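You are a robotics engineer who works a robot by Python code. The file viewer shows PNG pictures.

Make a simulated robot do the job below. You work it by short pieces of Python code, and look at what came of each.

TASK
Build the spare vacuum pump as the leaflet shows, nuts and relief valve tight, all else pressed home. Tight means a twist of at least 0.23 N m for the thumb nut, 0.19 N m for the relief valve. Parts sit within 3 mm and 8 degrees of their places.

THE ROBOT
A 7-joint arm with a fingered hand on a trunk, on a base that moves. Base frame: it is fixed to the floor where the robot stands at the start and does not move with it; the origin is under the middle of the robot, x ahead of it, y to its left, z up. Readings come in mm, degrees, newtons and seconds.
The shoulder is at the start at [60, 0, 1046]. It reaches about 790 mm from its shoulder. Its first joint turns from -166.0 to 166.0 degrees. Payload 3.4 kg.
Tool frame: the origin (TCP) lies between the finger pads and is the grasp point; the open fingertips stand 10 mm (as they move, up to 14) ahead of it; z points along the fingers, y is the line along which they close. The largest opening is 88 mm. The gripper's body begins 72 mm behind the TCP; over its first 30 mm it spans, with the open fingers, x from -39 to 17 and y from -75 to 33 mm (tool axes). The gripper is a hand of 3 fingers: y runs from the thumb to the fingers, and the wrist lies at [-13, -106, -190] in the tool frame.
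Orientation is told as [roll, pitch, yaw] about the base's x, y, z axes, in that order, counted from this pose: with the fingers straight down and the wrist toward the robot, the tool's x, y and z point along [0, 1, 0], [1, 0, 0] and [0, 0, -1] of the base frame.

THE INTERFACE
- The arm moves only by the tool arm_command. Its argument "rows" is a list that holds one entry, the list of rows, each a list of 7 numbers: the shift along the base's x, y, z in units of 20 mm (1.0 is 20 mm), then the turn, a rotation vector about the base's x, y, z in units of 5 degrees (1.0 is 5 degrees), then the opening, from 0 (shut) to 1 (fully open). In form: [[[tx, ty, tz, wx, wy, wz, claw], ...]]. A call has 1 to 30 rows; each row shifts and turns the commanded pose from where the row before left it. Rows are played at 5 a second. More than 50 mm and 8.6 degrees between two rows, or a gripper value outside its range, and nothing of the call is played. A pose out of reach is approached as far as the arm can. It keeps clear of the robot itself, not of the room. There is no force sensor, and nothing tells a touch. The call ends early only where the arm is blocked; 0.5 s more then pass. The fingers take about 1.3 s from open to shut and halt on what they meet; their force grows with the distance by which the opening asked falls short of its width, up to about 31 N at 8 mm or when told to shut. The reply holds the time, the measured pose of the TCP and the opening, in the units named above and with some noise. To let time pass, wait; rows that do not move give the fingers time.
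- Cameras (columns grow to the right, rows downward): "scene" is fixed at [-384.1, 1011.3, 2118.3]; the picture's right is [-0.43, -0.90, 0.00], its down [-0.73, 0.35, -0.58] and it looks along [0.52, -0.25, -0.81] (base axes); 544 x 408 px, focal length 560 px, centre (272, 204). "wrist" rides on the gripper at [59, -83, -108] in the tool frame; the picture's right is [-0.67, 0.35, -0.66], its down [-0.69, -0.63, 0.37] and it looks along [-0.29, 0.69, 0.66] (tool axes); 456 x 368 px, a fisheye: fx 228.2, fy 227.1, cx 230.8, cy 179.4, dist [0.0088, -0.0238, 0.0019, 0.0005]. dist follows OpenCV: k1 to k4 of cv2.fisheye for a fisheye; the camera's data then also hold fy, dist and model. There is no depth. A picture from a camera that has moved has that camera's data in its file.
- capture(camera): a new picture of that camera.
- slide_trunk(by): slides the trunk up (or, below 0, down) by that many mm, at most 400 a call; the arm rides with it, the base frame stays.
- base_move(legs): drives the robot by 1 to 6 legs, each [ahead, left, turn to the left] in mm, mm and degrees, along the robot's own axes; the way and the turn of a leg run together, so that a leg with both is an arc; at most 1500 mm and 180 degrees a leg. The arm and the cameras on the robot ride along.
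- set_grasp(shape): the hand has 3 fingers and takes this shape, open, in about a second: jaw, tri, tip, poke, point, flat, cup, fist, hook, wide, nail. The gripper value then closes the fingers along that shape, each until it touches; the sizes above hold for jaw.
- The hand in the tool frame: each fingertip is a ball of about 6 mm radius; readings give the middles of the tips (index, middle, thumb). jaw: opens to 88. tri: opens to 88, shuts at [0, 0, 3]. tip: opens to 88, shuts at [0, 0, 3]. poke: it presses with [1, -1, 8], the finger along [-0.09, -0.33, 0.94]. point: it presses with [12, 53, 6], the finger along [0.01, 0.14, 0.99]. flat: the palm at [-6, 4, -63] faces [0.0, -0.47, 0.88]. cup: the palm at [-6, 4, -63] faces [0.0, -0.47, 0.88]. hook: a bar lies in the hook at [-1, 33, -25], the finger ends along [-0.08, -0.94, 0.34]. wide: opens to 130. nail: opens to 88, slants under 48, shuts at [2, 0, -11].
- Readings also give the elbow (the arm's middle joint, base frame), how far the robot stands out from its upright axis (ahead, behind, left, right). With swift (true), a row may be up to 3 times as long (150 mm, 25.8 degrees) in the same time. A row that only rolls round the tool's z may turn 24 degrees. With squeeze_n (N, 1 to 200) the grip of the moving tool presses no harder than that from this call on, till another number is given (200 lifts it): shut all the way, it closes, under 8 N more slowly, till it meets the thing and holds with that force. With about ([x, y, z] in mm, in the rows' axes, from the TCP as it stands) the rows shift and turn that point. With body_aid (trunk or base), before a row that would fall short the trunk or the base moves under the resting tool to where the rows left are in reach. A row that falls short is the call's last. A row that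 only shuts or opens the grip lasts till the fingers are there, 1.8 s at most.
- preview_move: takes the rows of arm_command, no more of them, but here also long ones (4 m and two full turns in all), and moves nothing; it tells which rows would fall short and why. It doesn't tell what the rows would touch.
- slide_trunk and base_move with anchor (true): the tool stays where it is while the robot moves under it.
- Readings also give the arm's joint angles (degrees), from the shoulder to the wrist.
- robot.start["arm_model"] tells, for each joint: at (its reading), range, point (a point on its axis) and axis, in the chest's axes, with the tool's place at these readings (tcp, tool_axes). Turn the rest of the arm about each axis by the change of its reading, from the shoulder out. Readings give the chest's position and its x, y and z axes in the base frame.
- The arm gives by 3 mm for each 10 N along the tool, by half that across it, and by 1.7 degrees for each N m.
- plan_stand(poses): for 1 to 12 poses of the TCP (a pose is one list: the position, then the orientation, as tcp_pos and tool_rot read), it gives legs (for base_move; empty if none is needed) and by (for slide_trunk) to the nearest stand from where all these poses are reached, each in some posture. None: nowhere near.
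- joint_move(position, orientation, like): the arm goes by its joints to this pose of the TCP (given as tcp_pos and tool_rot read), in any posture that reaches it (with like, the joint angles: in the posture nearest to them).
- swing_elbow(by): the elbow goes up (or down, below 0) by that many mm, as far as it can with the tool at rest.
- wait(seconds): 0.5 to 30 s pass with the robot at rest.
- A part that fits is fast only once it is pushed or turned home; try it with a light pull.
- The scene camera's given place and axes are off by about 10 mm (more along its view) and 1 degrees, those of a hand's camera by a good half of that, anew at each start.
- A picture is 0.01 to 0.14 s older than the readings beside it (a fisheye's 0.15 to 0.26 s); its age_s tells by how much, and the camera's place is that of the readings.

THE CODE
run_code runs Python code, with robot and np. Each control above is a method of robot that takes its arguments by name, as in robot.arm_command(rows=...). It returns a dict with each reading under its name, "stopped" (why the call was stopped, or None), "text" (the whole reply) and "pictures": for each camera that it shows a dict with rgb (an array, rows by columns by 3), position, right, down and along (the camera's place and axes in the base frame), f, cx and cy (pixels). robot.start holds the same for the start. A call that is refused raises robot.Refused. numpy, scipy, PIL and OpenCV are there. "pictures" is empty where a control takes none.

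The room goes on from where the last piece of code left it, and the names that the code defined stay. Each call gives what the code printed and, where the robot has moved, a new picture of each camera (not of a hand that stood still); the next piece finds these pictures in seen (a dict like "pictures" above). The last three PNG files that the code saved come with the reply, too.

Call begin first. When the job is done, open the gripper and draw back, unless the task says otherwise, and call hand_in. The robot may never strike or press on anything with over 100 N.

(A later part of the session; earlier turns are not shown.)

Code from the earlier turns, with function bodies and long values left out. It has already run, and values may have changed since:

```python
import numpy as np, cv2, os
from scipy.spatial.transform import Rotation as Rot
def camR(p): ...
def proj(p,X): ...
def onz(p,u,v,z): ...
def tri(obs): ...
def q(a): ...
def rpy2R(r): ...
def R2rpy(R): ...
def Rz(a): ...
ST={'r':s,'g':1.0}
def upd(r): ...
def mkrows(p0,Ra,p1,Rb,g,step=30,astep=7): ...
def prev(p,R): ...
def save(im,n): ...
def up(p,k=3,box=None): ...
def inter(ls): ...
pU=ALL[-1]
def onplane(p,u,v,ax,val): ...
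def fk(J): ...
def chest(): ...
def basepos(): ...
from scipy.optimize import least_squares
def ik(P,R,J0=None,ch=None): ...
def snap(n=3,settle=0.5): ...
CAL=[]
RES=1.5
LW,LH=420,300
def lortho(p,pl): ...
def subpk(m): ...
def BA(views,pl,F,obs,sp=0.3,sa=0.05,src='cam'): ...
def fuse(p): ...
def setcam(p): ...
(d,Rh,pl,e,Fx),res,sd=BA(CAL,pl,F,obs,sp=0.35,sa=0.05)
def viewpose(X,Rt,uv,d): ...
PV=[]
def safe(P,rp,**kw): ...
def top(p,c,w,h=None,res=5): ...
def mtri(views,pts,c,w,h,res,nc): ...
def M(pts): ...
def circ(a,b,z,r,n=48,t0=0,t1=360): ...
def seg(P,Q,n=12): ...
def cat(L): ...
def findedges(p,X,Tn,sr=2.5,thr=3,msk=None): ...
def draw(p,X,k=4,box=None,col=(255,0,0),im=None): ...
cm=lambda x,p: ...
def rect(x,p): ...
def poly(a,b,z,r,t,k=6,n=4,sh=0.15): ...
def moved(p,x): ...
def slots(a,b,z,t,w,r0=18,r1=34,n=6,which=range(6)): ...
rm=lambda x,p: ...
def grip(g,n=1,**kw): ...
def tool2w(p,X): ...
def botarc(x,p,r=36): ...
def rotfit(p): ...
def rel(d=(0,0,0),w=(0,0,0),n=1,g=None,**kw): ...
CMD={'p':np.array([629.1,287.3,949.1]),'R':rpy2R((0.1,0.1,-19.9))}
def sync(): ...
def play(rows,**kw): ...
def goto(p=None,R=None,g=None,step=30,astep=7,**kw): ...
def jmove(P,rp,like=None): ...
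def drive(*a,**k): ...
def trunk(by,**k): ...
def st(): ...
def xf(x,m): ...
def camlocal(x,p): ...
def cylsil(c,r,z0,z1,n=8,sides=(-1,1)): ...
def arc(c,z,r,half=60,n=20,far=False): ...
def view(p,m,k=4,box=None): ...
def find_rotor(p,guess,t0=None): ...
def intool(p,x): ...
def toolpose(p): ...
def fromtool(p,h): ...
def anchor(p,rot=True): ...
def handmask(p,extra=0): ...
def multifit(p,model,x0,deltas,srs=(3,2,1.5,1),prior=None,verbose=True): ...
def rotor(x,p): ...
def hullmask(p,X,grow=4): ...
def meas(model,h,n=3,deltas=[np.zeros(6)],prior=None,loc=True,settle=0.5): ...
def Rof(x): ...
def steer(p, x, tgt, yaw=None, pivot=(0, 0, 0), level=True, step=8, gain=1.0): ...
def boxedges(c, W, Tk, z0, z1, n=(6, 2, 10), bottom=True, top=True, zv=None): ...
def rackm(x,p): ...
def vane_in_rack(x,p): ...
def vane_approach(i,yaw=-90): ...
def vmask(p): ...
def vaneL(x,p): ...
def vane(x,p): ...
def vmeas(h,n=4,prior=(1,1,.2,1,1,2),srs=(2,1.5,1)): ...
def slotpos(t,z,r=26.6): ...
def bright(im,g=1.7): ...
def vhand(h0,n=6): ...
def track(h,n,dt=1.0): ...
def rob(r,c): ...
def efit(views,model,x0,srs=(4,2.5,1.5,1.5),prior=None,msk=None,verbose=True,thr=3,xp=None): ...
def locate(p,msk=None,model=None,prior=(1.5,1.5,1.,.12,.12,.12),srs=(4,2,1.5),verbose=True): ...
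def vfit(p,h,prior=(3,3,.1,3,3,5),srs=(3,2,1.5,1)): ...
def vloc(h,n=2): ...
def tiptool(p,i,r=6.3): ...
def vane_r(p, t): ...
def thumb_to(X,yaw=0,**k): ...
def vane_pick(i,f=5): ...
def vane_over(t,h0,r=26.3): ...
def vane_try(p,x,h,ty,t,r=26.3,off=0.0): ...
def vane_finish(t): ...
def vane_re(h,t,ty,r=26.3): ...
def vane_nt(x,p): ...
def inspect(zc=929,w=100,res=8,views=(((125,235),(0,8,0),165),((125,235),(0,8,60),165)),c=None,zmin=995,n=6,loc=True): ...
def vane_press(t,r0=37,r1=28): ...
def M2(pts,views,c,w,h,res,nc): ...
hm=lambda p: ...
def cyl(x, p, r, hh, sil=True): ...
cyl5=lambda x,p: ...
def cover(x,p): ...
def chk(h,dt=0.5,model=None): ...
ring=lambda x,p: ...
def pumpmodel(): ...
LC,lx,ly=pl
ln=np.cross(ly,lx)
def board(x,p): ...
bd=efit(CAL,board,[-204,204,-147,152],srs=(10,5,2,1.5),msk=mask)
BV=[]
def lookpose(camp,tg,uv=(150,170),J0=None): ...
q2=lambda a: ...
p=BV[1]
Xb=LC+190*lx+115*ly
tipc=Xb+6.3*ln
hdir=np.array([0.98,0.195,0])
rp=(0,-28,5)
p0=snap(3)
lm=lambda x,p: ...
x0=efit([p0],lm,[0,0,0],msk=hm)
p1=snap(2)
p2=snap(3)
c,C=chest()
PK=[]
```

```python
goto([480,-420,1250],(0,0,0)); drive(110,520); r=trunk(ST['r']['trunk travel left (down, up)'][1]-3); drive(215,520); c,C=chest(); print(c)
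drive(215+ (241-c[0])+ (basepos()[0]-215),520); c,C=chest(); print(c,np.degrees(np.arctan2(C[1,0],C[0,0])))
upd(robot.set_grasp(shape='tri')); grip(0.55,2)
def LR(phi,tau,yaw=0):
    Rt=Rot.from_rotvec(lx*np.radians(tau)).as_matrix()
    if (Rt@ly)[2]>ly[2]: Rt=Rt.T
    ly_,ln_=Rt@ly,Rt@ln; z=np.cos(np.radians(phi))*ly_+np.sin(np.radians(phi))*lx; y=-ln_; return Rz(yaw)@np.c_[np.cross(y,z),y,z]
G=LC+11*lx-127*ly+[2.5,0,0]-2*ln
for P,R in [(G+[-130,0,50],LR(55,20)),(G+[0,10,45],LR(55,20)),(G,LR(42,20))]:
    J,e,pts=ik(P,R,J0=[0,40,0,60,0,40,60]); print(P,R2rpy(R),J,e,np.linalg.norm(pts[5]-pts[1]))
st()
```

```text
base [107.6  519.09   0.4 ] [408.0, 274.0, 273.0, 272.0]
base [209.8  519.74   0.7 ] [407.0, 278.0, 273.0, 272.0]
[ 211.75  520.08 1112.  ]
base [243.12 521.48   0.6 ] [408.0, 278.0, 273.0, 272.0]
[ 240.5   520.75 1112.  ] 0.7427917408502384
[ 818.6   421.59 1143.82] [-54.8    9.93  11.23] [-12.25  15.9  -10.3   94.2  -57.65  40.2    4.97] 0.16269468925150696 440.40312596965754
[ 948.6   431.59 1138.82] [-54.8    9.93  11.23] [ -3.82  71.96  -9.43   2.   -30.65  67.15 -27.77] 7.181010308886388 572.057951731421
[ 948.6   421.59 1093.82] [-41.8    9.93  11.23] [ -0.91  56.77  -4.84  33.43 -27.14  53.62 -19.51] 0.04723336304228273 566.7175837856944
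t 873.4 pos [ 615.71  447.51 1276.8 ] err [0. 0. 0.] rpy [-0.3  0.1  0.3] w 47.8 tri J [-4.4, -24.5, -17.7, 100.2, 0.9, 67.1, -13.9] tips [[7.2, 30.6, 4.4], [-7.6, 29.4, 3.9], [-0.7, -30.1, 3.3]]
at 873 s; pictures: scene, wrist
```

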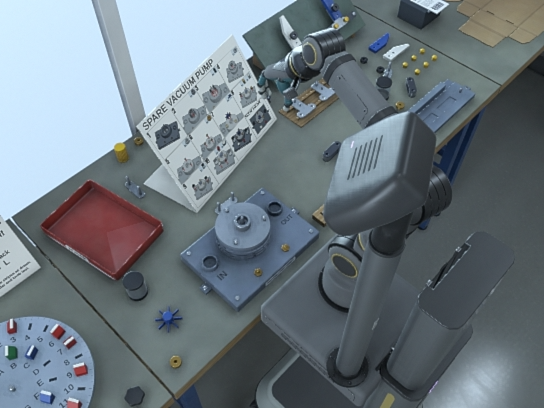

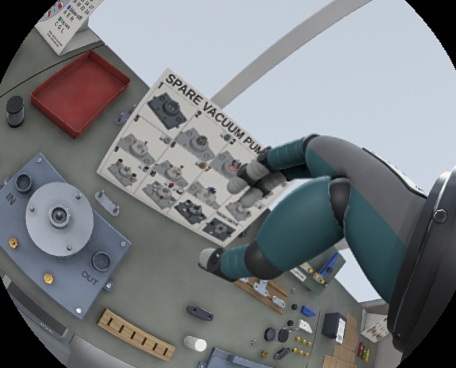

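```python
way=[(G+[-130,0,50],LR(45,32)),(G+[-8,0,42],LR(45,34)),(G+[-3,0,18],LR(42,30)),(G,LR(42,24))]
J=None
for P,R in way:
    J,e,pts=ik(P,R,J0=[0,40,0,60,0,40,-10]); tp=np.array([[7,30,4],[-7,30,4],[0,-30,3],[-24,0,-63],[20,0,-63]])@R.T+P
    print(P,R2rpy(R),J,e,np.linalg.norm(pts[5]-pts[1])); print('    n',(tp-LC)@ln+2,'v',(tp-LC)@ly-bd[2])
rows=[];P0,R0_=CMD['p'],CMD['R']
for P,R in way: rows+=mkrows(P0,R0_,P,R,0.55,60,15); P0,R0_=P,R
print(robot.preview_move(rows=[rows])['text'])
```

```text
[ 818.6   421.59 1143.82] [-44.81  -2.07  11.19] [-24.17  11.71 -27.48 100.28 -51.3   26.87  12.27] 0.058060369169860224 420.3058732098022
    n [103.73 108.98 157.62 165.9  149.41] v [ 27.71  19.31  54.7  -15.16  11.22]
[ 940.6   421.59 1135.82] [-44.8   -4.07  11.18] [-11.68  40.09 -21.41  61.81 -27.68  30.86  -5.59] 0.23449574636511078 525.7252227987365
    n [-3.59  1.95 49.32 60.03 42.63] v [-26.17 -34.38   2.69 -66.85 -41.05]
[ 945.6   421.59 1111.82] [-41.81  -0.07  11.19] [ -7.44  44.69 -16.8   55.19 -22.99  35.83 -11.38] 0.0682681548705382 538.2465795709841
    n [-20.4  -15.72  34.27  40.85  26.12] v [ -5.87 -13.98  19.43 -51.95 -26.45]
[ 948.6   421.59 1093.82] [-41.8    5.93  11.21] [ -5.08  51.41 -14.09  44.74 -21.15  44.34 -16.78] 0.03016216067238928 554.3902833640044
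    n [-32.65 -28.83  24.38  23.45  11.47] v [ 11.42   2.86  30.87 -40.81 -13.91]
every row is in reach
fingertips at the last pose, as now bent (base frame): [[764.0, 745.0, 1083.0], [770.0, 736.0, 1093.0], [716.0, 710.0, 1095.0]]
at 873 s; pictures: scene, wrist
```

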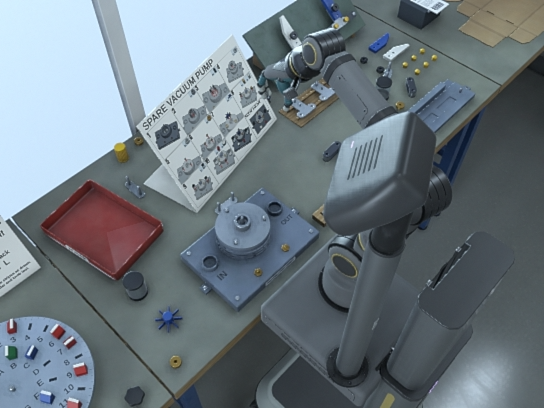

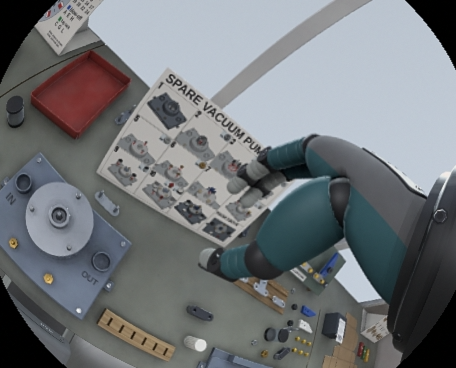

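```python
def lpose(x):  # board pose: shift xyz, rotvec about LC
    return np.array(x[:3]),Rot.from_rotvec(x[3:6],degrees=True).as_matrix()
GRID=None
def lm6(x,p):
    t,R=lpose(x); m=board(bd,p); return (m[0]-LC)@R.T+LC+t,m[1]@R.T
goto([700,430,1230],(-20,0,5)); goto(*way[0],step=25); p=snap(3); xl=efit([p],lm6,[2.5,0.5,0,0,0,0.7],msk=hm,prior=[5,5,.5,.1,.1,2],srs=(6,3,2,1.5)); XL0=xl.copy()
goto(*way[1],step=15); st(); goto(*way[2],step=6); 
G2=LC+11*lx-123*ly+[2.5,0,0]-2*ln
goto(G2,LR(39,23),step=5); st(); p=snap(2)
save(view(p,lm6(xl,p),3,[0,0,456,368]),'a.png')
```

```text
fit [ 5.05  0.21 -0.41 -0.02 -0.01  1.41] n 56 med 0.05
t 879.4 pos [ 940.96  421.67 1135.2 ] err [ 0.36  0.08 -0.62] rpy [-44.8  -4.2  11.2] w 48.0 tri J [-0.9, 38.8, -3.0, 61.7, -45.7, 34.1, 2.9] tips [[7.2, 30.6, 4.4], [-7.6, 29.4, 3.9], [0.5, -29.6, 1.8]]
t 883.4 pos [ 948.71  419.84 1089.3 ] err [ 2.07 -1.38 -1.05] rpy [-38.7   6.9  11.1] w 48.0 tri J [4.3, 53.0, 6.0, 40.4, -35.7, 49.8, -14.0] tips [[7.2, 30.6, 4.4], [-7.6, 29.4, 3.9], [0.5, -29.6, 1.8]]
at 884 s; pictures: scene, wrist, a.png
```

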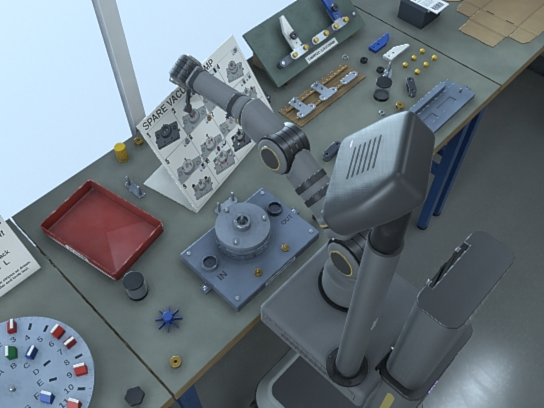

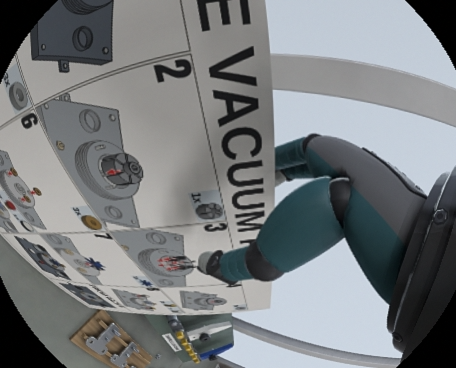

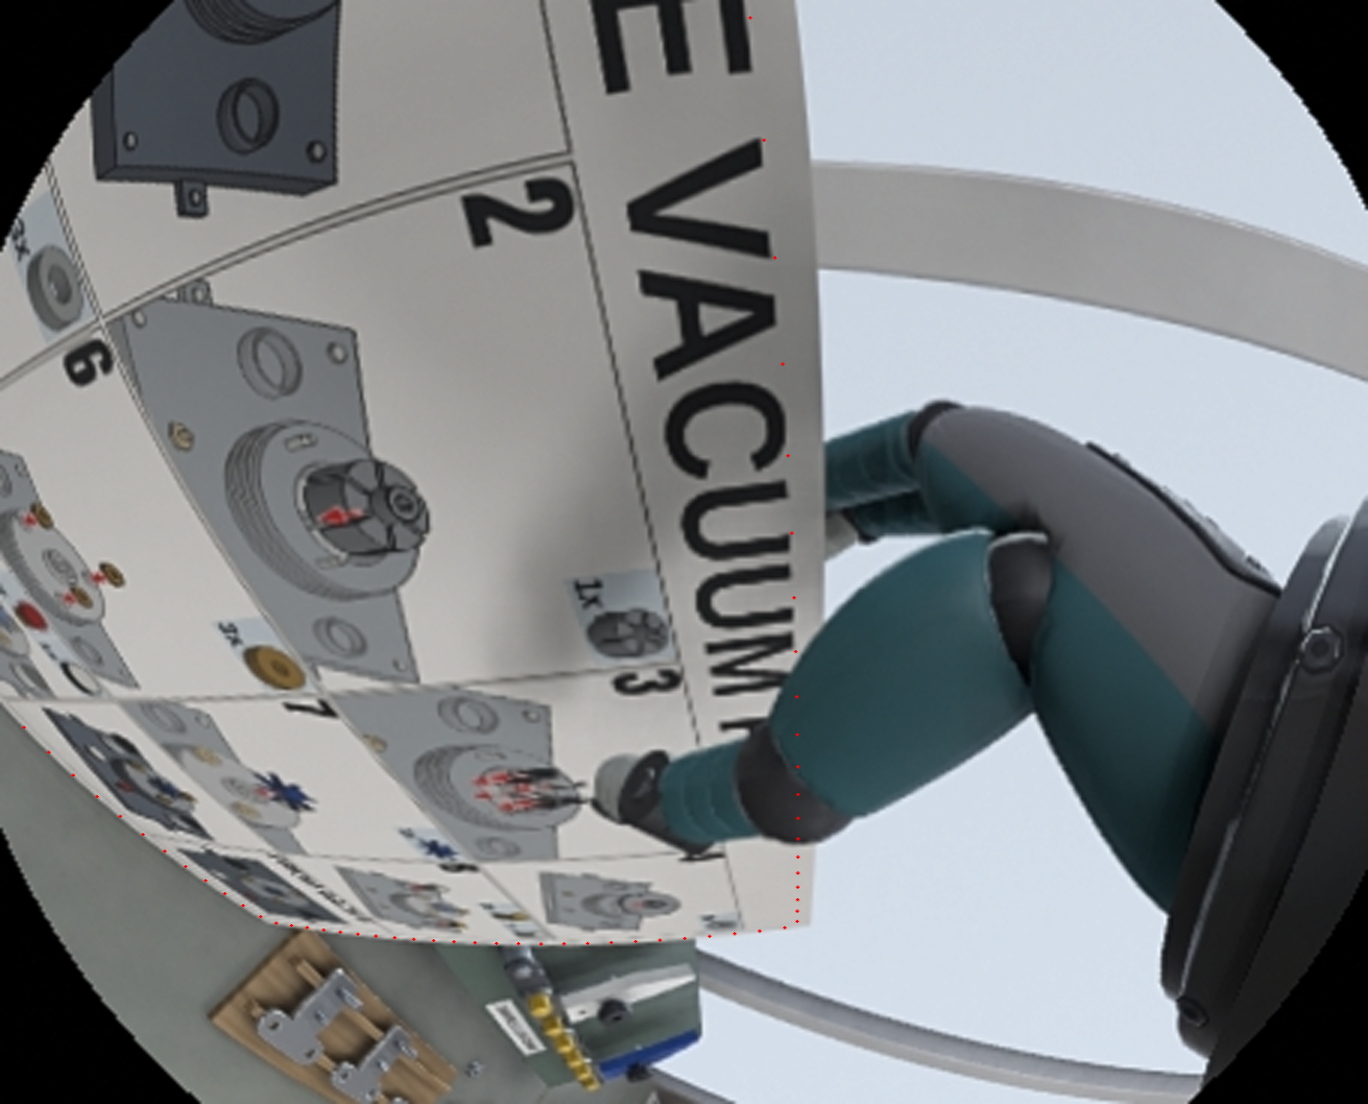

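```python
bd[2]=-150
g0,m0=lortho(CAL[5],pl); hL_=14
mm=cv2.erode(m0,np.ones((2*hL_+3,)*2)); mm[:hL_+22]=0;mm[-hL_-22:]=0;mm[:,:hL_+22]=0;mm[:,-hL_-22:]=0
FL=cv2.goodFeaturesToTrack(cv2.GaussianBlur(g0,(0,0),1.5),150,0.03,16,mask=mm,blockSize=15)[:,0].astype(int)
def ltrack(p,x,srs=(20,8,4)):
    x=np.array(x,float); h=hL_
    for sr in srs:
        t,R=lpose(x); P_=(LC+t,R@lx,R@ly); g,_=lortho(p,P_); X=[];U=[]
        for (u,v) in FL:
            k=subpk(cv2.matchTemplate(g[v-h-sr:v+h+sr+1,u-h-sr:u+h+sr+1],g0[v-h:v+h+1,u-h:u+h+1],cv2.TM_CCOEFF_NORMED))
            if k is None or k[2]<0.75: continue
            X.append(((u+.5)/RES-LW/2)*lx+((v+.5)/RES-LH/2)*ly); U.append(proj(p,P_[0]+((u+k[0]-sr+.5)/RES-LW/2)*P_[1]+((v+k[1]-sr+.5)/RES-LH/2)*P_[2]))
        if len(X)<8: print('few',len(X)); continue
        X=np.array(X);U=np.array(U)
        r=least_squares(lambda x:rob((proj(p,X@lpose(x)[1].T+LC+x[:3])-U).ravel(),1.0),x); x=r.x
    t,R=lpose(x); hz=np.cross([0,0,1],lx); hz/=np.linalg.norm(hz)
    FLc=LC+bd[0]*lx+bd[3]*ly; FRc=LC+bd[1]*lx+bd[3]*ly; cs=np.array([FLc,FRc,FRc+190*hz,FLc+190*hz]); cs[:,2]=851.5
    cs=(cs-LC)@R.T+LC+t
    print('  leaf',x,'n',len(X),'med',round(float(np.median(np.abs(r.fun))),2) if len(X)>=8 else None,'\n  corners',cs.round(0).tolist()); return x
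def lcarry(x,p0,p1):
    a0,R0_=toolpose(p0);a1,R1=toolpose(p1); D=R1@R0_.T; t,R=lpose(x); return np.r_[D@(LC+t-a0)+a1-LC,Rot.from_matrix(D@R).as_rotvec(degrees=True)]
xl=ltrack(p,xl); XL0=xl.copy()
grip(0.2,2,squeeze_n=20); grip(0.0,3); st(); p=snap(2); xl=ltrack(p,xl)
save(view(p,lm6(xl,p),2,[0,0,456,368]),'a.png')
```

```text
leaf [ 4.56  1.05 -1.72 -0.04 -0.04  1.  ] n 116 med 0.08 
  corners [[771.0, 600.0, 850.0], [859.0, 191.0, 850.0], [1045.0, 231.0, 850.0], [957.0, 640.0, 850.0]]
t 887.0 pos [ 948.4   419.85 1088.8 ] err [ 1.76 -1.36 -1.55] rpy [-38.8   7.1  11.3] w 1.3 tri J [4.3, 52.9, 6.1, 40.6, -35.7, 49.8, -14.1] tips [[5.8, 4.6, 3.0], [-9.1, 6.6, 4.1], [-1.8, -5.2, 0.8]]
  leaf [ 6.88  0.71 -0.07  0.05 -0.88  0.31] n 119 med 0.08 
  corners [[777.0, 601.0, 850.0], [861.0, 191.0, 851.0], [1047.0, 229.0, 854.0], [963.0, 639.0, 853.0]]
at 888 s; pictures: scene, wrist, a.png
```

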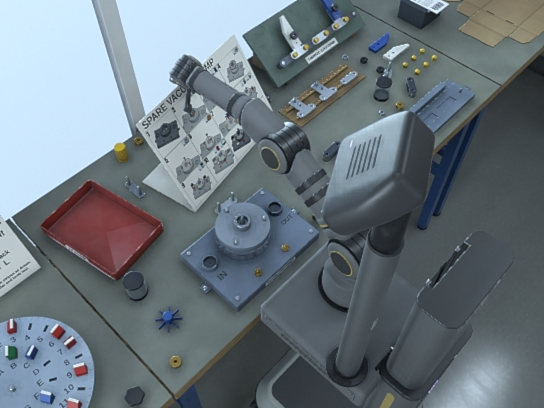

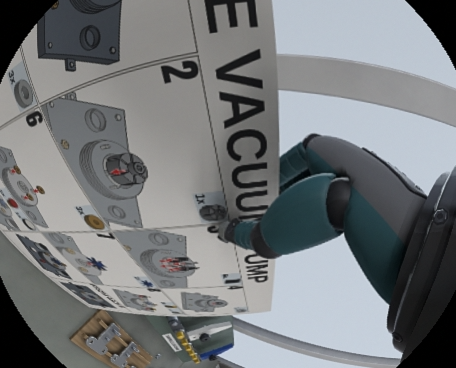

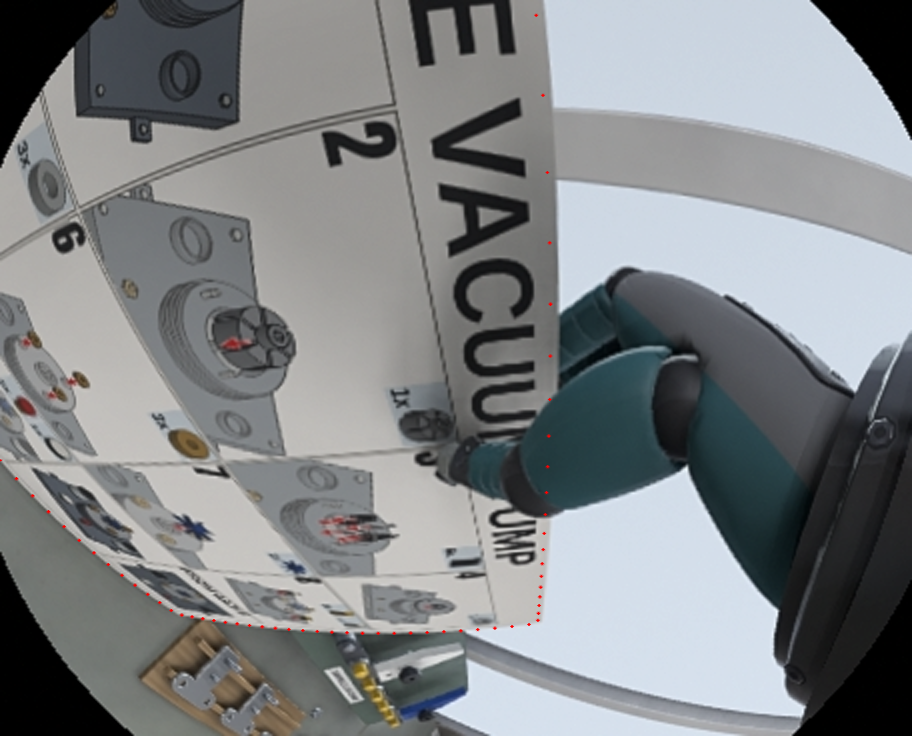

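```python
piv=np.array([819,396,851.]); ax=np.array([0.2,-0.98,0])
def arcpt(P,a): 
    R=Rot.from_rotvec(ax*np.radians(a)).as_matrix(); return piv+R@(P-piv)
P0=CMD['p'].copy(); sg=1 if arcpt(P0,5)[0]<P0[0] else -1
for a in(5,10,14):
    p0=p; goto(arcpt(P0,sg*a),step=6); p=snap(1); t,R=lpose(xl); Rr=Rot.from_rotvec(ax*np.radians(sg*(5 if a<14 else 4))).as_matrix()
    xg=np.r_[piv+Rr@(LC+t-piv)-LC,Rot.from_matrix(Rr@R).as_rotvec(degrees=True)]; xl=ltrack(p,xg)
p0=p; goto(CMD['p']+[-6,0,18],step=4); p=snap(1,1.5); xl=ltrack(p,lcarry(xl,p0,p)); st()
```

```text
leaf [-8.06 -0.39  5.77  1.09 -5.31  0.2 ] n 128 med 0.1 
  corners [[773.0, 603.0, 851.0], [856.0, 192.0, 851.0], [1041.0, 230.0, 869.0], [959.0, 640.0, 869.0]]
  leaf [-20.2   -1.47   9.47   2.06 -10.04   0.15] n 133 med 0.08 
  corners [[773.0, 604.0, 850.0], [855.0, 194.0, 850.0], [1039.0, 230.0, 884.0], [956.0, 641.0, 884.0]]
  leaf [-31.18  -3.67  12.93   2.57 -13.87  -1.54] n 138 med 0.08 
  corners [[777.0, 606.0, 851.0], [847.0, 193.0, 850.0], [1029.0, 224.0, 897.0], [959.0, 637.0, 897.0]]
  leaf [-32.77  -1.26  30.66   2.75 -15.36  -2.24] n 139 med 0.08 
  corners [[782.0, 610.0, 867.0], [847.0, 196.0, 867.0], [1028.0, 225.0, 918.0], [963.0, 639.0, 918.0]]
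t 896.0 pos [ 881.67  410.42 1133.1 ] err [1.56 1.56 0.38] rpy [-38.7   6.9  11.2] w 0.3 tri J [6.6, 30.6, 4.8, 69.1, -35.4, 43.5, -11.3] tips [[9.3, 4.6, 3.6], [-8.6, 4.7, 3.1], [-0.9, -4.4, 2.7]]
at 896 s; pictures: scene, wrist
```

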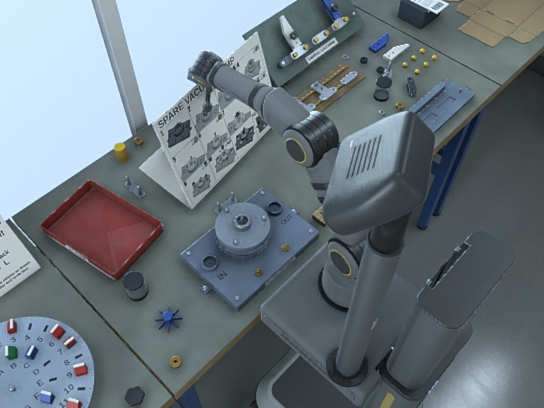

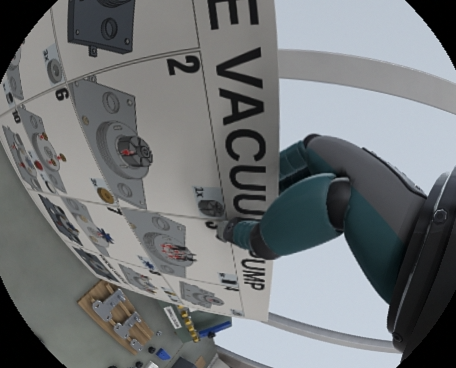

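```python
def lmove(P,R=None,step=10,**k):
    global p,xl
    p0=p; goto(P,R,step=step,**k); p=snap(1,0.8); xl=ltrack(p,lcarry(xl,p0,p)); st()
lmove([860,408,1180],step=8); lmove([825,405,1268]); lmove([760,400,1270],Rz(-9)@CMD['R'],astep=1.5)
```

```text
leaf [-47.98  -5.6   76.12  -0.85 -17.3   -6.63] n 144 med 0.07 
  corners [[787.0, 602.0, 901.0], [817.0, 185.0, 924.0], [998.0, 201.0, 980.0], [968.0, 618.0, 957.0]]
t 898.7 pos [ 861.    408.54 1179.9 ] err [ 1.    0.54 -0.1 ] rpy [-38.7   6.9  11.2] w 0.2 tri J [7.9, 25.3, 6.2, 68.6, -32.5, 48.6, -15.7] tips [[6.5, 3.6, 2.9], [-10.6, 3.9, 3.4], [-0.9, -4.4, 2.7]]
  leaf [-84.    -9.84 163.73   0.14 -17.55  -5.41] n 143 med 0.07 
  corners [[748.0, 599.0, 991.0], [787.0, 183.0, 1009.0], [967.0, 202.0, 1065.0], [928.0, 619.0, 1048.0]]
t 901.9 pos [ 824.15  404.49 1266.6 ] err [-0.85 -0.51 -1.4 ] rpy [-38.7   6.8  11.2] w 0.8 tri J [9.8, 19.3, 7.8, 60.8, -27.4, 60.5, -24.3] tips [[3.6, 4.3, 3.4], [-10.6, 3.9, 3.4], [-3.2, -4.9, 2.0]]
  leaf [-154.73  -11.98  169.43   -0.14  -14.67   -9.41] n 138 med 0.08 
  corners [[683.0, 602.0, 1001.0], [694.0, 183.0, 1014.0], [877.0, 189.0, 1061.0], [866.0, 608.0, 1048.0]]
t 904.7 pos [ 760.11  400.25 1270.2 ] err [0.11 0.25 0.2 ] rpy [-38.6   6.9   2.1] w 0.3 tri J [8.4, 6.6, 5.6, 76.5, -31.8, 61.8, -13.6] tips [[3.6, 4.3, 3.4], [-10.5, 4.9, 2.7], [-4.3, -5.5, 2.0]]
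at 905 s; pictures: scene, wrist
```

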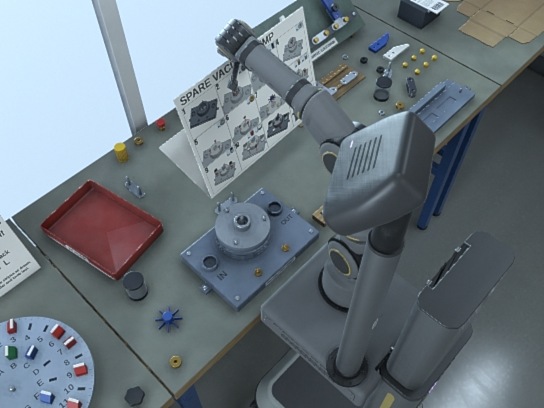

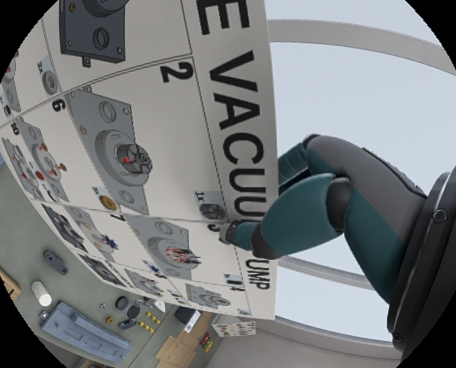

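```python
def ldrive(a,b):
    global p,xl
    p0=p; drive(a,b); p=snap(1,0.8); xl=ltrack(p,lcarry(xl,p0,p)); st()
ldrive(110,400); ldrive(110,-150); ldrive(110,-735)
```

```text
base [108.61 397.     0.6 ] [560.0, 270.0, 271.0, 281.0]
  leaf [-290.01 -137.79  168.79    0.2   -14.2    -5.45] n 135 med 0.08 
  corners [[533.0, 472.0, 1000.0], [573.0, 55.0, 1014.0], [756.0, 74.0, 1060.0], [716.0, 491.0, 1046.0]]
t 908.0 pos [ 626.07  277.63 1269.8 ] err [-0.09  0.04  0.  ] rpy [-38.6   6.9   2.1] w 0.2 tri J [8.4, 6.6, 5.6, 76.5, -31.8, 61.8, -13.6] tips [[7.6, 2.8, 3.2], [-9.3, 4.7, 3.8], [-4.0, -6.3, 1.8]]
base [ 107.6  -146.24    0.5 ] [559.0, 269.0, 268.0, 273.0]
few 7
few 4
  leaf [-284.59 -681.43  168.23   -0.98  -15.19   -7.51] n 4 med None 
  corners [[548.0, -72.0, 995.0], [572.0, -490.0, 1017.0], [755.0, -477.0, 1066.0], [731.0, -59.0, 1044.0]]
t 912.7 pos [ 626.42 -271.68 1271.1 ] err [0.16 0.15 0.  ] rpy [-38.5   6.9   1.9] w 0.2 tri J [8.4, 6.6, 5.6, 76.5, -31.8, 61.8, -13.6] tips [[5.3, 6.2, 3.7], [-10.6, 5.0, 3.0], [0.7, -4.1, 1.2]]
base [ 109.48 -740.      0.4 ] [560.0, 270.0, 268.0, 278.0]
  leaf [ -286.71 -1277.67   166.14     0.89   -15.36    -6.78] n 137 med 0.08 
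  corners [[543.0, -665.0, 999.0], [574.0, -1082.0, 1008.0], [757.0, -1068.0, 1058.0], [726.0, -650.0, 1049.0]]
t 918.3 pos [ 627.03 -867.42 1270.4 ] err [ 0.09 -0.04  0.  ] rpy [-38.5   6.9   1.8] w 0.2 tri J [8.4, 6.6, 5.6, 76.5, -31.9, 61.8, -13.6] tips [[4.5, 4.4, 3.2], [-6.6, 5.1, 2.9], [-2.4, -5.1, 1.8]]
at 918 s; pictures: scene, wrist
```

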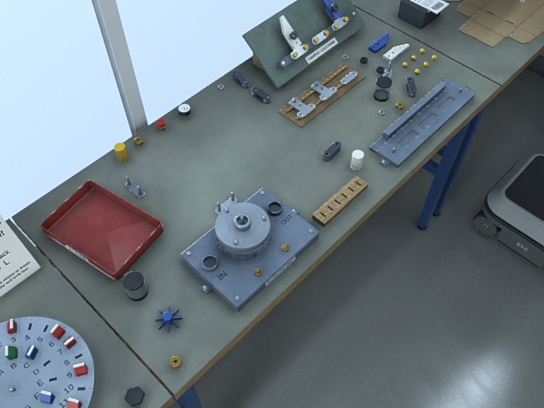

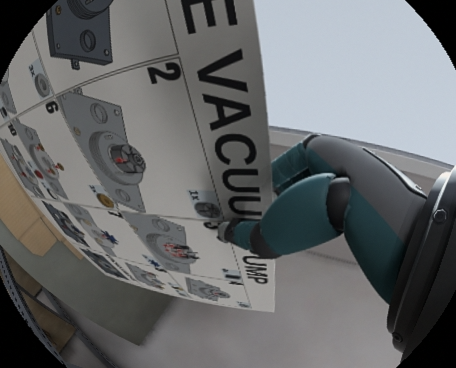

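```python
def lcorners(x):
    t,R=lpose(x); hz=np.cross([0,0,1],lx); hz/=np.linalg.norm(hz); FLc=LC+bd[0]*lx+bd[3]*ly; FRc=LC+bd[1]*lx+bd[3]*ly; cs=np.array([FLc,FRc,FRc+190*hz,FLc+190*hz]); cs[:,2]=851.5
    return (cs-LC)@R.T+LC+t
def lsetdown(zs):
    global p,xl
    cs=lcorners(xl); lmove(CMD['p']+[0,0,zs-cs[:2,2].mean()-0.5],step=3)
    for k in range(3):
        cs=lcorners(xl); pv=cs[:2].mean(0); ax=cs[1]-cs[0]; ax[2]=0; ax/=np.linalg.norm(ax); tilt=np.degrees(np.arcsin((cs[2:,2].mean()-cs[:2,2].mean())/190))
        a=tilt/(3-k); best=None
        for sg in(1,-1):
            Rr=Rot.from_rotvec(ax*np.radians(sg*a)).as_matrix()
            if (Rr@(cs[2]-pv))[2]<cs[2][2]-pv[2]+1e-6: best=Rr
        tp=toolpose(p)[0]; d=pv+best@(tp-pv)-tp+[0,0,zs-pv[2]]; goto(CMD['p']+d,step=4); p=snap(1)
        t,R=lpose(xl); xl=ltrack(p,np.r_[pv+best@(LC+t-pv)-LC,Rot.from_matrix(best@R).as_rotvec(degrees=True)])
lmove([615,-852,1150],step=10); lsetdown(853.5); st()
```

```text
leaf [ -294.48 -1262.44    44.36    -1.1    -16.71   -12.89] n 141 med 0.07 
  corners [[560.0, -649.0, 872.0], [545.0, -1067.0, 890.0], [727.0, -1071.0, 944.0], [742.0, -653.0, 926.0]]
t 922.3 pos [ 615.42 -851.66 1150.3 ] err [0.42 0.34 0.3 ] rpy [-38.5   6.9   1.8] w 0.2 tri J [6.3, 3.1, 5.5, 103.0, -43.2, 44.5, 5.9] tips [[4.8, 4.3, 2.5], [-10.5, 5.3, 2.6], [-2.4, -5.1, 1.8]]
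  leaf [ -297.86 -1257.93    17.84     0.65   -15.48   -12.32] n 142 med 0.08 
  corners [[551.0, -640.0, 852.0], [542.0, -1059.0, 857.0], [725.0, -1062.0, 908.0], [734.0, -643.0, 903.0]]
t 925.6 pos [ 614.72 -850.65 1121.8 ] err [-0.28  1.35 -0.17] rpy [-38.5   6.9   1.8] w 0.2 tri J [5.9, 4.1, 5.2, 106.9, -47.0, 41.2, 11.1] tips [[3.9, 4.1, 3.2], [-10.1, 4.7, 4.5], [-3.2, -4.4, 1.6]]
  leaf [ -283.46 -1258.54    13.24     1.06   -11.19   -11.14] n 136 med 0.09 
  corners [[550.0, -639.0, 853.0], [550.0, -1058.0, 853.0], [737.0, -1058.0, 890.0], [737.0, -639.0, 890.0]]
  leaf [ -266.9  -1259.07     9.22     0.44    -5.71   -11.39] n 130 med 0.08 
  corners [[554.0, -640.0, 854.0], [552.0, -1059.0, 854.0], [742.0, -1059.0, 873.0], [743.0, -641.0, 873.0]]
  leaf [ -254.97 -1258.3      1.6     -0.13    -0.11   -10.86] n 115 med 0.09 
  corners [[551.0, -640.0, 853.0], [553.0, -1059.0, 853.0], [743.0, -1058.0, 854.0], [741.0, -639.0, 853.0]]
t 932.9 pos [ 687.97 -851.77 1092.1 ] err [-0.25  0.85  0.64] rpy [-38.7   6.9   1.8] w 0.0 tri J [4.7, 21.7, 4.8, 89.6, -49.0, 41.8, 12.1] tips [[8.2, 2.6, 2.9], [-8.3, 6.0, 4.0], [-2.4, -5.6, 0.6]]
at 933 s; pictures: scene, wrist
```

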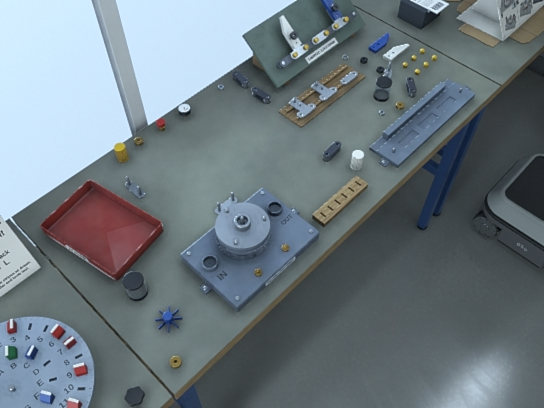

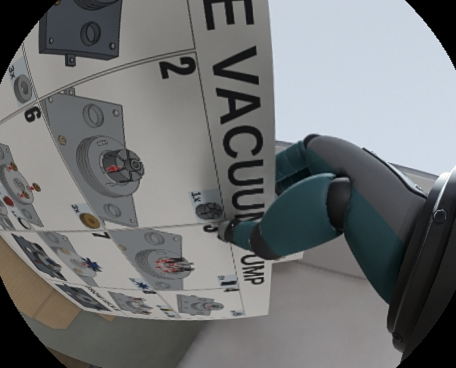

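```python
GP=(CMD['p'].copy(),CMD['R'].copy()); XLP=xl.copy()
grip(0.5,2,squeeze_n=200); p0=p; goto(CMD['p']+[-8,10,70],step=10); p=snap(1); xl=ltrack(p,xl); XLP=xl.copy()
goto([560,-800,1230],(0,0,0)); drive(110,380); trunk(-157); c,C=chest(); print(c); st()
goto([640,330,1080],(0,-10,0)); drive(235,380); c,C=chest(); print(c)
def armclear(J=None,ch=None):
    c,C=ch or chest(); a,b,pts,ax=fk(ST['r']['joint angles'] if J is None else J); W=c+pts@C.T
    segs=[(W[1],W[2],55),(W[2],W[3],48),(W[3],W[4],48),(W[4],W[5],40),(W[5],W[6],42)]
    obs={'house':((608,576),70,940),'hub':((608,576),21,ST.get('ptop',975)),'studR':((579,525),5,955),'sockO':((608,459),20,899),'white':((563,163),16,903),'link':((645,165),40,880)}
    out={}
    for P,Q,r in segs:
        for t in np.linspace(0,1,15):
            X=P+t*(Q-P)
            for k,(cxy,R,z) in obs.items(): out[k]=min(out.get(k,1e9),np.hypot(max(0,np.hypot(*(X[:2]-cxy))-R),max(0,X[2]-z))-r)
            out['table']=min(out.get('table',1e9),np.hypot(max(0,435-X[0]),X[2]-851)-r)
            out['plate']=min(out.get('plate',1e9),np.linalg.norm([max(0,476-X[0],X[0]-688),max(0,425-X[1]),max(0,X[2]-888)])-r)
    return {k:round(float(v)) for k,v in out.items()}
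print(armclear())
```

```text
leaf [ -254.18 -1258.32     2.33    -0.11    -0.09   -10.9 ] n 127 med 0.06 
  corners [[552.0, -640.0, 853.0], [554.0, -1059.0, 854.0], [744.0, -1058.0, 854.0], [742.0, -639.0, 854.0]]
base [117.65 351.78  -0.2 ] [505.0, 271.0, 280.0, 271.0]
[120.09 354.6  956.3 ]
t 948.3 pos [ 568.92  290.67 1071.5 ] err [0. 0. 0.] rpy [-0.2 -0.1 -0.6] w 43.3 tri J [15.6, -11.1, 1.3, 99.4, 10.4, 56.0, -17.3] tips [[7.9, 27.2, 2.9], [-7.8, 28.1, 3.8], [-0.1, -29.3, 2.0]]
base [236.44 382.52  -0.1 ] [571.0, 255.0, 271.0, 269.0]
[239.75 380.54 956.7 ]
{'house': 240, 'hub': 274, 'studR': 254, 'sockO': 248, 'white': 273, 'link': 308, 'table': 116, 'plate': 139}
at 952 s; pictures: scene, wrist
```

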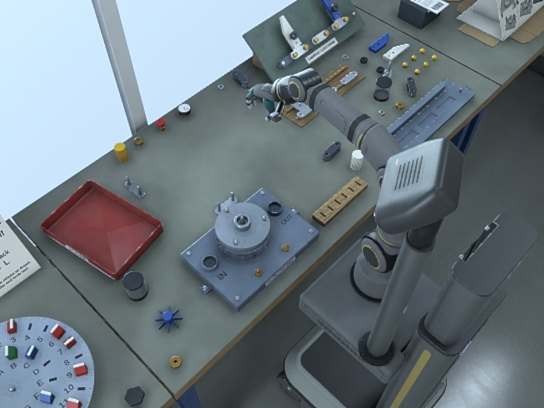

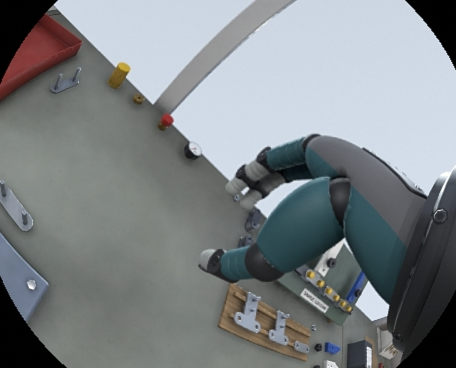

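```python
import inspect as _ins
print(st())
p=snap()
save(p['rgb'],'w.png') if False else None
print(p.keys())
```

```text
t 951.5 pos [ 759.45  358.22 1079.4 ] err [0. 0. 0.] rpy [  0.  -10.    0.1] w 43.3 tri J [12.7, -4.3, 6.2, 95.2, 8.0, 42.7, -10.3] tips [[7.9, 27.2, 2.9], [-7.8, 28.1, 3.8], [-0.1, -29.3, 2.0]]
None
dict_keys(['position', 'right', 'down', 'along', 'f', 'cx', 'cy', 'fy', 'dist', 'model', 'age_s', 'rgb', 'np', 'nR', 'tp', 'tR', 'J', 'base', 'tips', 'w', 'id', 'fR', 'nR0', 'np0', 'fp', 'fz'])
at 952 s; pictures: scene, wrist
```

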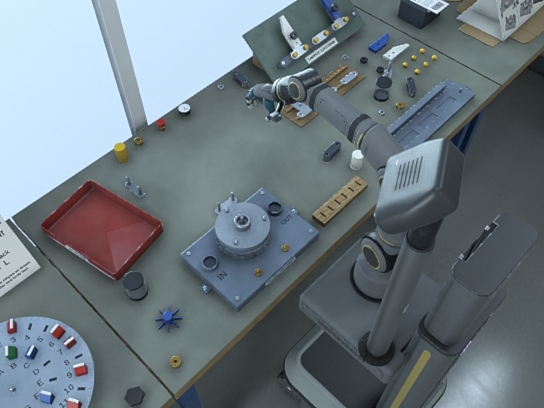

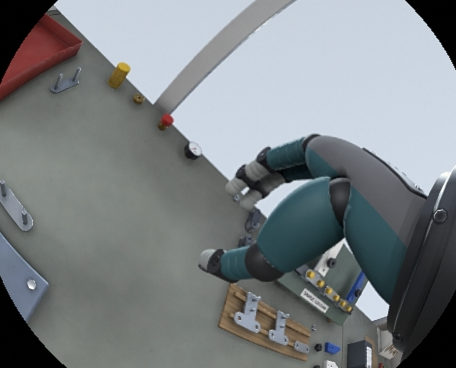

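```python
from PIL import Image
im=seen['scene']['rgb']
Image.fromarray(im).resize((544*3,408*3),Image.LANCZOS).save('sc.png')
print(basepos(), chest())
```

```text
[236.31 382.46  -0.1 ] (array([239.62, 380.48, 956.7 ]), array([[ 1.  ,  0.01, -0.  ],
       [-0.01,  1.  ,  0.  ],
       [ 0.  , -0.  ,  1.  ]]))
at 952 s; pictures: sc.png
```

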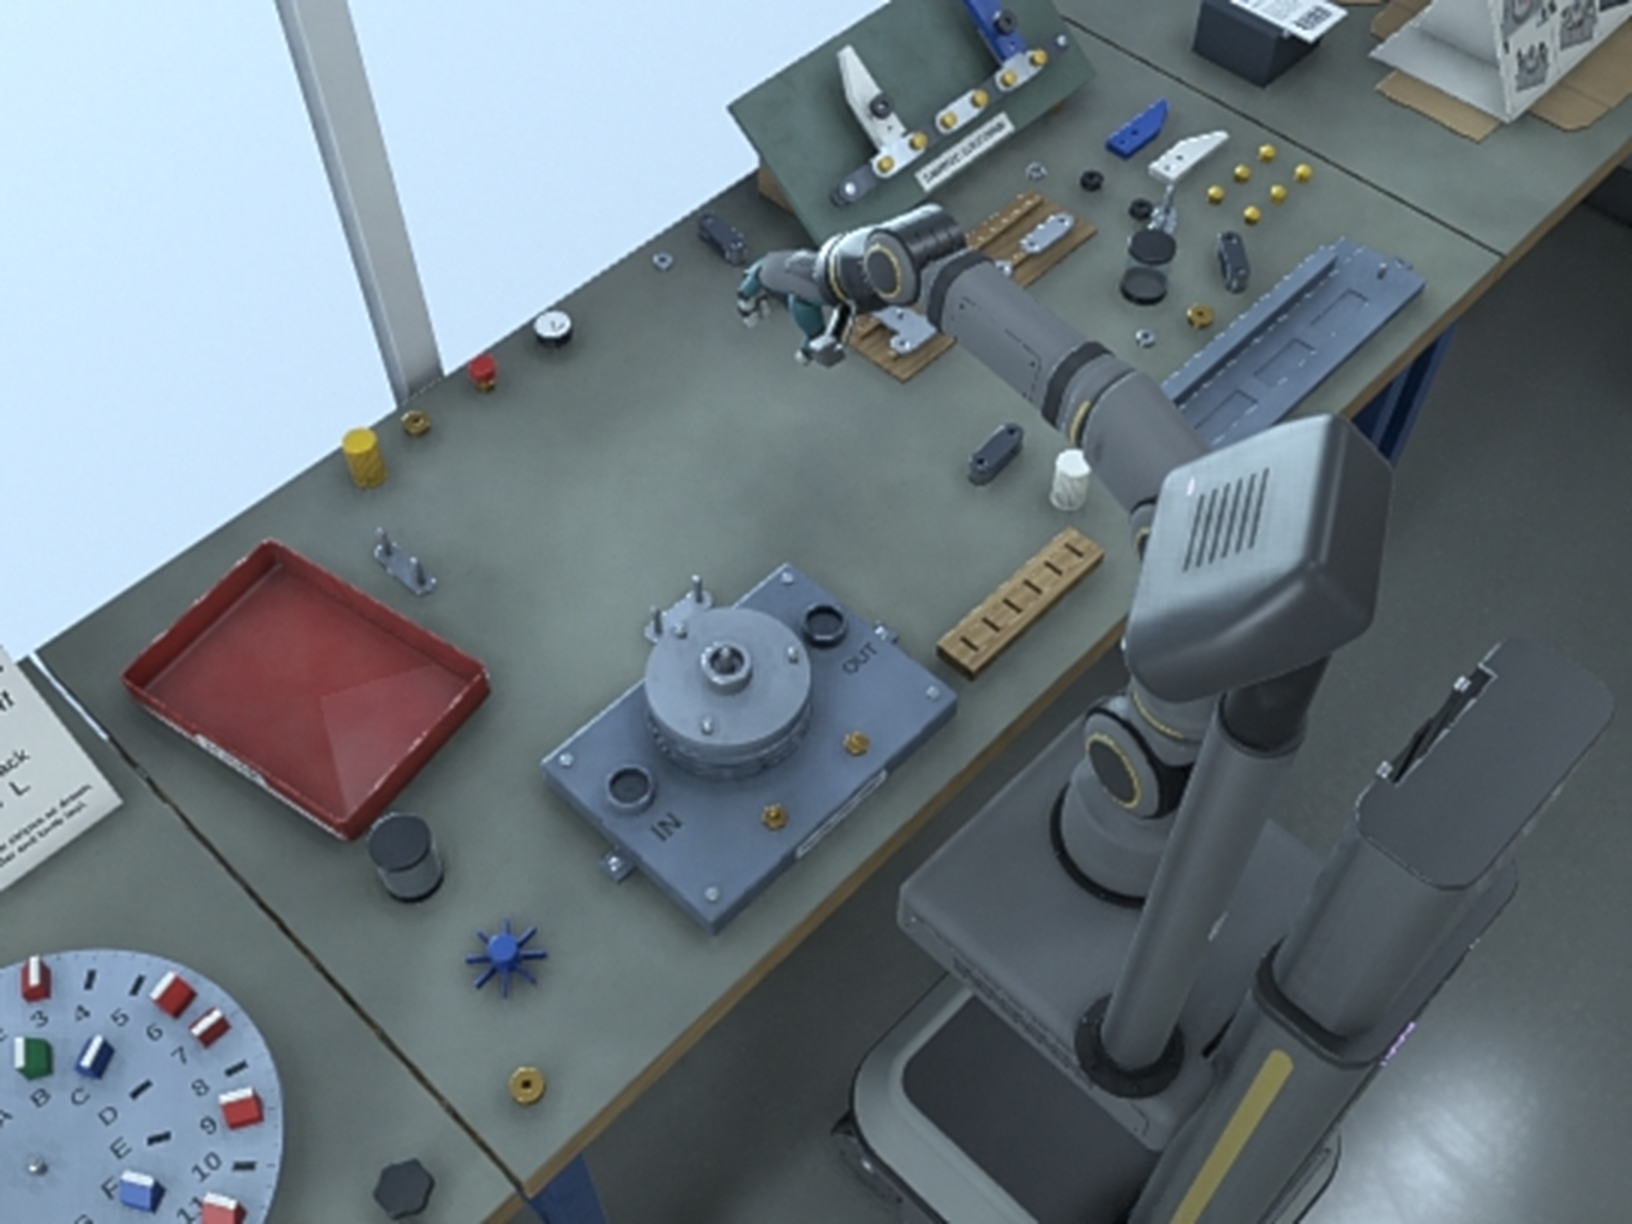

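```python
c,C=chest(); a_,b_,pts,ax=fk(ST['r']['joint angles']); print((c+pts@C.T).round())
def SR(psi,lam): return Rz(psi)@Rot.from_euler('y',-lam,degrees=True).as_matrix()@rpy2R((0,0,-90))
print(SR(0,55))
for nm,X,bb in [('gauge',(1086,370,868),380),('valve',(1092,465,870),400),('nut',(1097,547,858),430),('yel',(1077,623,885),430)]:
  for ca in (278,):
    for lam in (45,55,65):
        best=None
        for psi in range(-10,71,5):
            ch=(np.array([ca+3,bb,957.]),np.eye(3))
            J,e,P=ik(np.array(X,float),SR(psi,lam),np.array([0,60,0,40,0,0,60.]),ch)
            sc=(e>1,e if e>1 else -J[3])
            if best is None or sc<best[0]: best=(sc,psi,J,e,ch)
        print(nm,ca,lam,best[1],best[2].round(),round(best[3],1),armclear(best[2],best[4]))
```

```text
[[ 301.  379.  804.]
 [ 301.  379.  957.]
 [ 295.  380. 1035.]
 [ 316.  379. 1219.]
 [ 415.  367. 1252.]
 [ 625.  342. 1248.]
 [ 676.  343. 1200.]]
[[ 0.57  0.    0.82]
 [ 0.   -1.    0.  ]
 [ 0.82  0.   -0.57]]
gauge 278 45 35 [ -7.  69. -23.  33.  10.  24.  73.] 0.2 {'house': 89, 'hub': 119, 'studR': 92, 'sockO': 79, 'white': 191, 'link': 190, 'table': 61, 'plate': 64}
gauge 278 55 35 [ -5.  64. -16.  48.  11.   7.  71.] 0.2 {'house': 105, 'hub': 129, 'studR': 105, 'sockO': 101, 'white': 198, 'link': 197, 'table': 41, 'plate': 73}
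gauge 278 65 30 [-10.  64. -22.  56.  22.  -6.  75.] 0.0 {'house': 91, 'hub': 112, 'studR': 92, 'sockO': 95, 'white': 209, 'link': 205, 'table': 20, 'plate': 72}
valve 278 45 45 [ -6.  79. -13.  14.   6.  32.  67.] 1.0 {'house': 47, 'hub': 88, 'studR': 58, 'sockO': 31, 'white': 198, 'link': 187, 'table': 62, 'plate': 38}
valve 278 55 40 [-12.  67. -19.  41.  12.  11.  73.] 0.0 {'house': 62, 'hub': 79, 'studR': 60, 'sockO': 77, 'white': 226, 'link': 231, 'table': 43, 'plate': 63}
valve 278 65 35 [-18.  67. -27.  50.  25.  -3.  77.] 0.0 {'house': 49, 'hub': 59, 'studR': 48, 'sockO': 78, 'white': 240, 'link': 248, 'table': 22, 'plate': 64}
nut 278 45 50 [-11.  75. -13.  24.   9.  25.  64.] 11.8 {'house': 16, 'hub': 38, 'studR': 16, 'sockO': 44, 'white': 246, 'link': 242, 'table': 48, 'plate': 46}
nut 278 55 40 [-18.  77. -34.  29.  18.  17.  84.] 0.1 {'house': 3, 'hub': 12, 'studR': -3, 'sockO': 43, 'white': 261, 'link': 262, 'table': 31, 'plate': 44}
nut 278 65 40 [-19.  73. -27.  42.  24.  -1.  77.] 0.1 {'house': 15, 'hub': 14, 'studR': 7, 'sockO': 60, 'white': 265, 'link': 271, 'table': 10, 'plate': 52}
yel 278 45 55 [-14.  84. -16.   2.   9.  38.  68.] 9.2 {'house': -23, 'hub': 15, 'studR': -9, 'sockO': 6, 'white': 249, 'link': 243, 'table': 53, 'plate': 16}
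yel 278 55 50 [-20.  70. -19.  34.  12.  15.  74.] 0.2 {'house': 26, 'hub': 13, 'studR': 14, 'sockO': 72, 'white': 267, 'link': 281, 'table': 58, 'plate': 58}
yel 278 65 45 [-27.  68. -29.  45.  25.   1.  78.] 0.2 {'house': 32, 'hub': 4, 'studR': 20, 'sockO': 88, 'white': 275, 'link': 299, 'table': 37, 'plate': 63}
at 952 s; pictures: none, as the robot has not moved
```

```python
drive(276,385,0)
print(chest()[0]); st()
print(ST['r']['text'][-900:])
```

```text
base [280.44 384.01  -0.1 ] [571.0, 271.0, 271.0, 271.0]
[279.48 382.87 955.7 ]
t 953.7 pos [ 799.88  359.86 1078.7 ] err [0. 0. 0.] rpy [  0.  -10.    0.1] w 43.3 tri J [12.7, -4.3, 6.2, 95.2, 8.0, 42.7, -10.3] tips [[7.9, 27.2, 2.9], [-7.8, 28.1, 3.8], [-0.1, -29.3, 2.0]]
time: 953.7
tcp_pos: [623.2, 617.2, 1078.7]
tool_rot: [0.0, -10.0, 20.6]
grip_width: 43.3
shape: tri
fingertips: [[7.9, 27.2, 2.9], [-7.8, 28.1, 3.8], [-0.1, -29.3, 2.0]]
joint angles: [12.7, -4.3, 6.2, 95.2, 8.0, 42.7, -10.3]
elbow: [197.9, 481.7, 1220.4]
trunk travel left (down, up): [-429.0, 161.0]
robot x, y, heading: [128.2, 457.9, 20.4]
stands out: [571.0, 271.0, 271.0, 270.0]
chest position: [127.7, 456.5, 955.7]
chest axes: [[0.9385, 0.3452, 0.0004], [-0.3452, 0.9385, -0.0005], [-0.0006, 0.0003, 1.0]]
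at 954 s; pictures: scene, wrist
```

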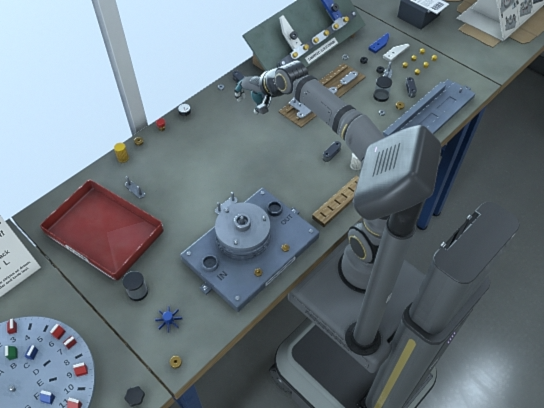

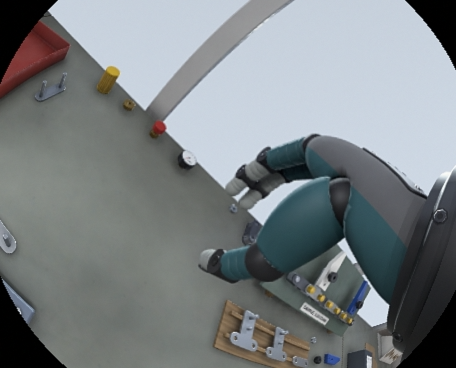

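```python
ST['g']=0.75
R=SR(35,55)
print(prev((950,340,1000),R)['text'][:300])
if safe((950,340,1000),R):
    st(); print(armclear())
    p1=snap(3)
    if safe((1030,335,925),R):
        st(); print(armclear()); p2=snap(4)
save(up(p2,3),'a.png')
```

```text
every row is in reach
fingertips at the last pose, as now bent (base frame): [[798.0, 641.0, 1006.0], [793.0, 635.0, 992.0], [748.0, 669.0, 1000.0]]
t 956.4 pos [ 950.85  340.47 1000.2 ] err [0.85 0.47 0.2 ] rpy [ 54.8   0.1 -54.6] w 65.1 tri J [-0.1, 20.1, -8.1, 93.1, 21.2, 4.6, 48.1] tips [[8.5, 38.3, 2.5], [-7.8, 39.2, 4.1], [0.6, -41.0, 2.0]]
{'house': 200, 'hub': 231, 'studR': 206, 'sockO': 207, 'white': 244, 'link': 227, 'table': 86, 'plate': 102}
t 958.8 pos [1030.35  335.51  924.8 ] err [ 0.35  0.51 -0.2 ] rpy [ 54.8   0.1 -54.6] w 65.1 tri J [2.7, 43.3, -5.2, 71.7, 22.8, 2.8, 47.7] tips [[8.5, 38.3, 2.5], [-7.8, 39.2, 4.1], [0.6, -41.0, 2.0]]
{'house': 169, 'hub': 192, 'studR': 166, 'sockO': 173, 'white': 221, 'link': 204, 'table': 86, 'plate': 97}
at 959 s; pictures: scene, wrist, a.png
```

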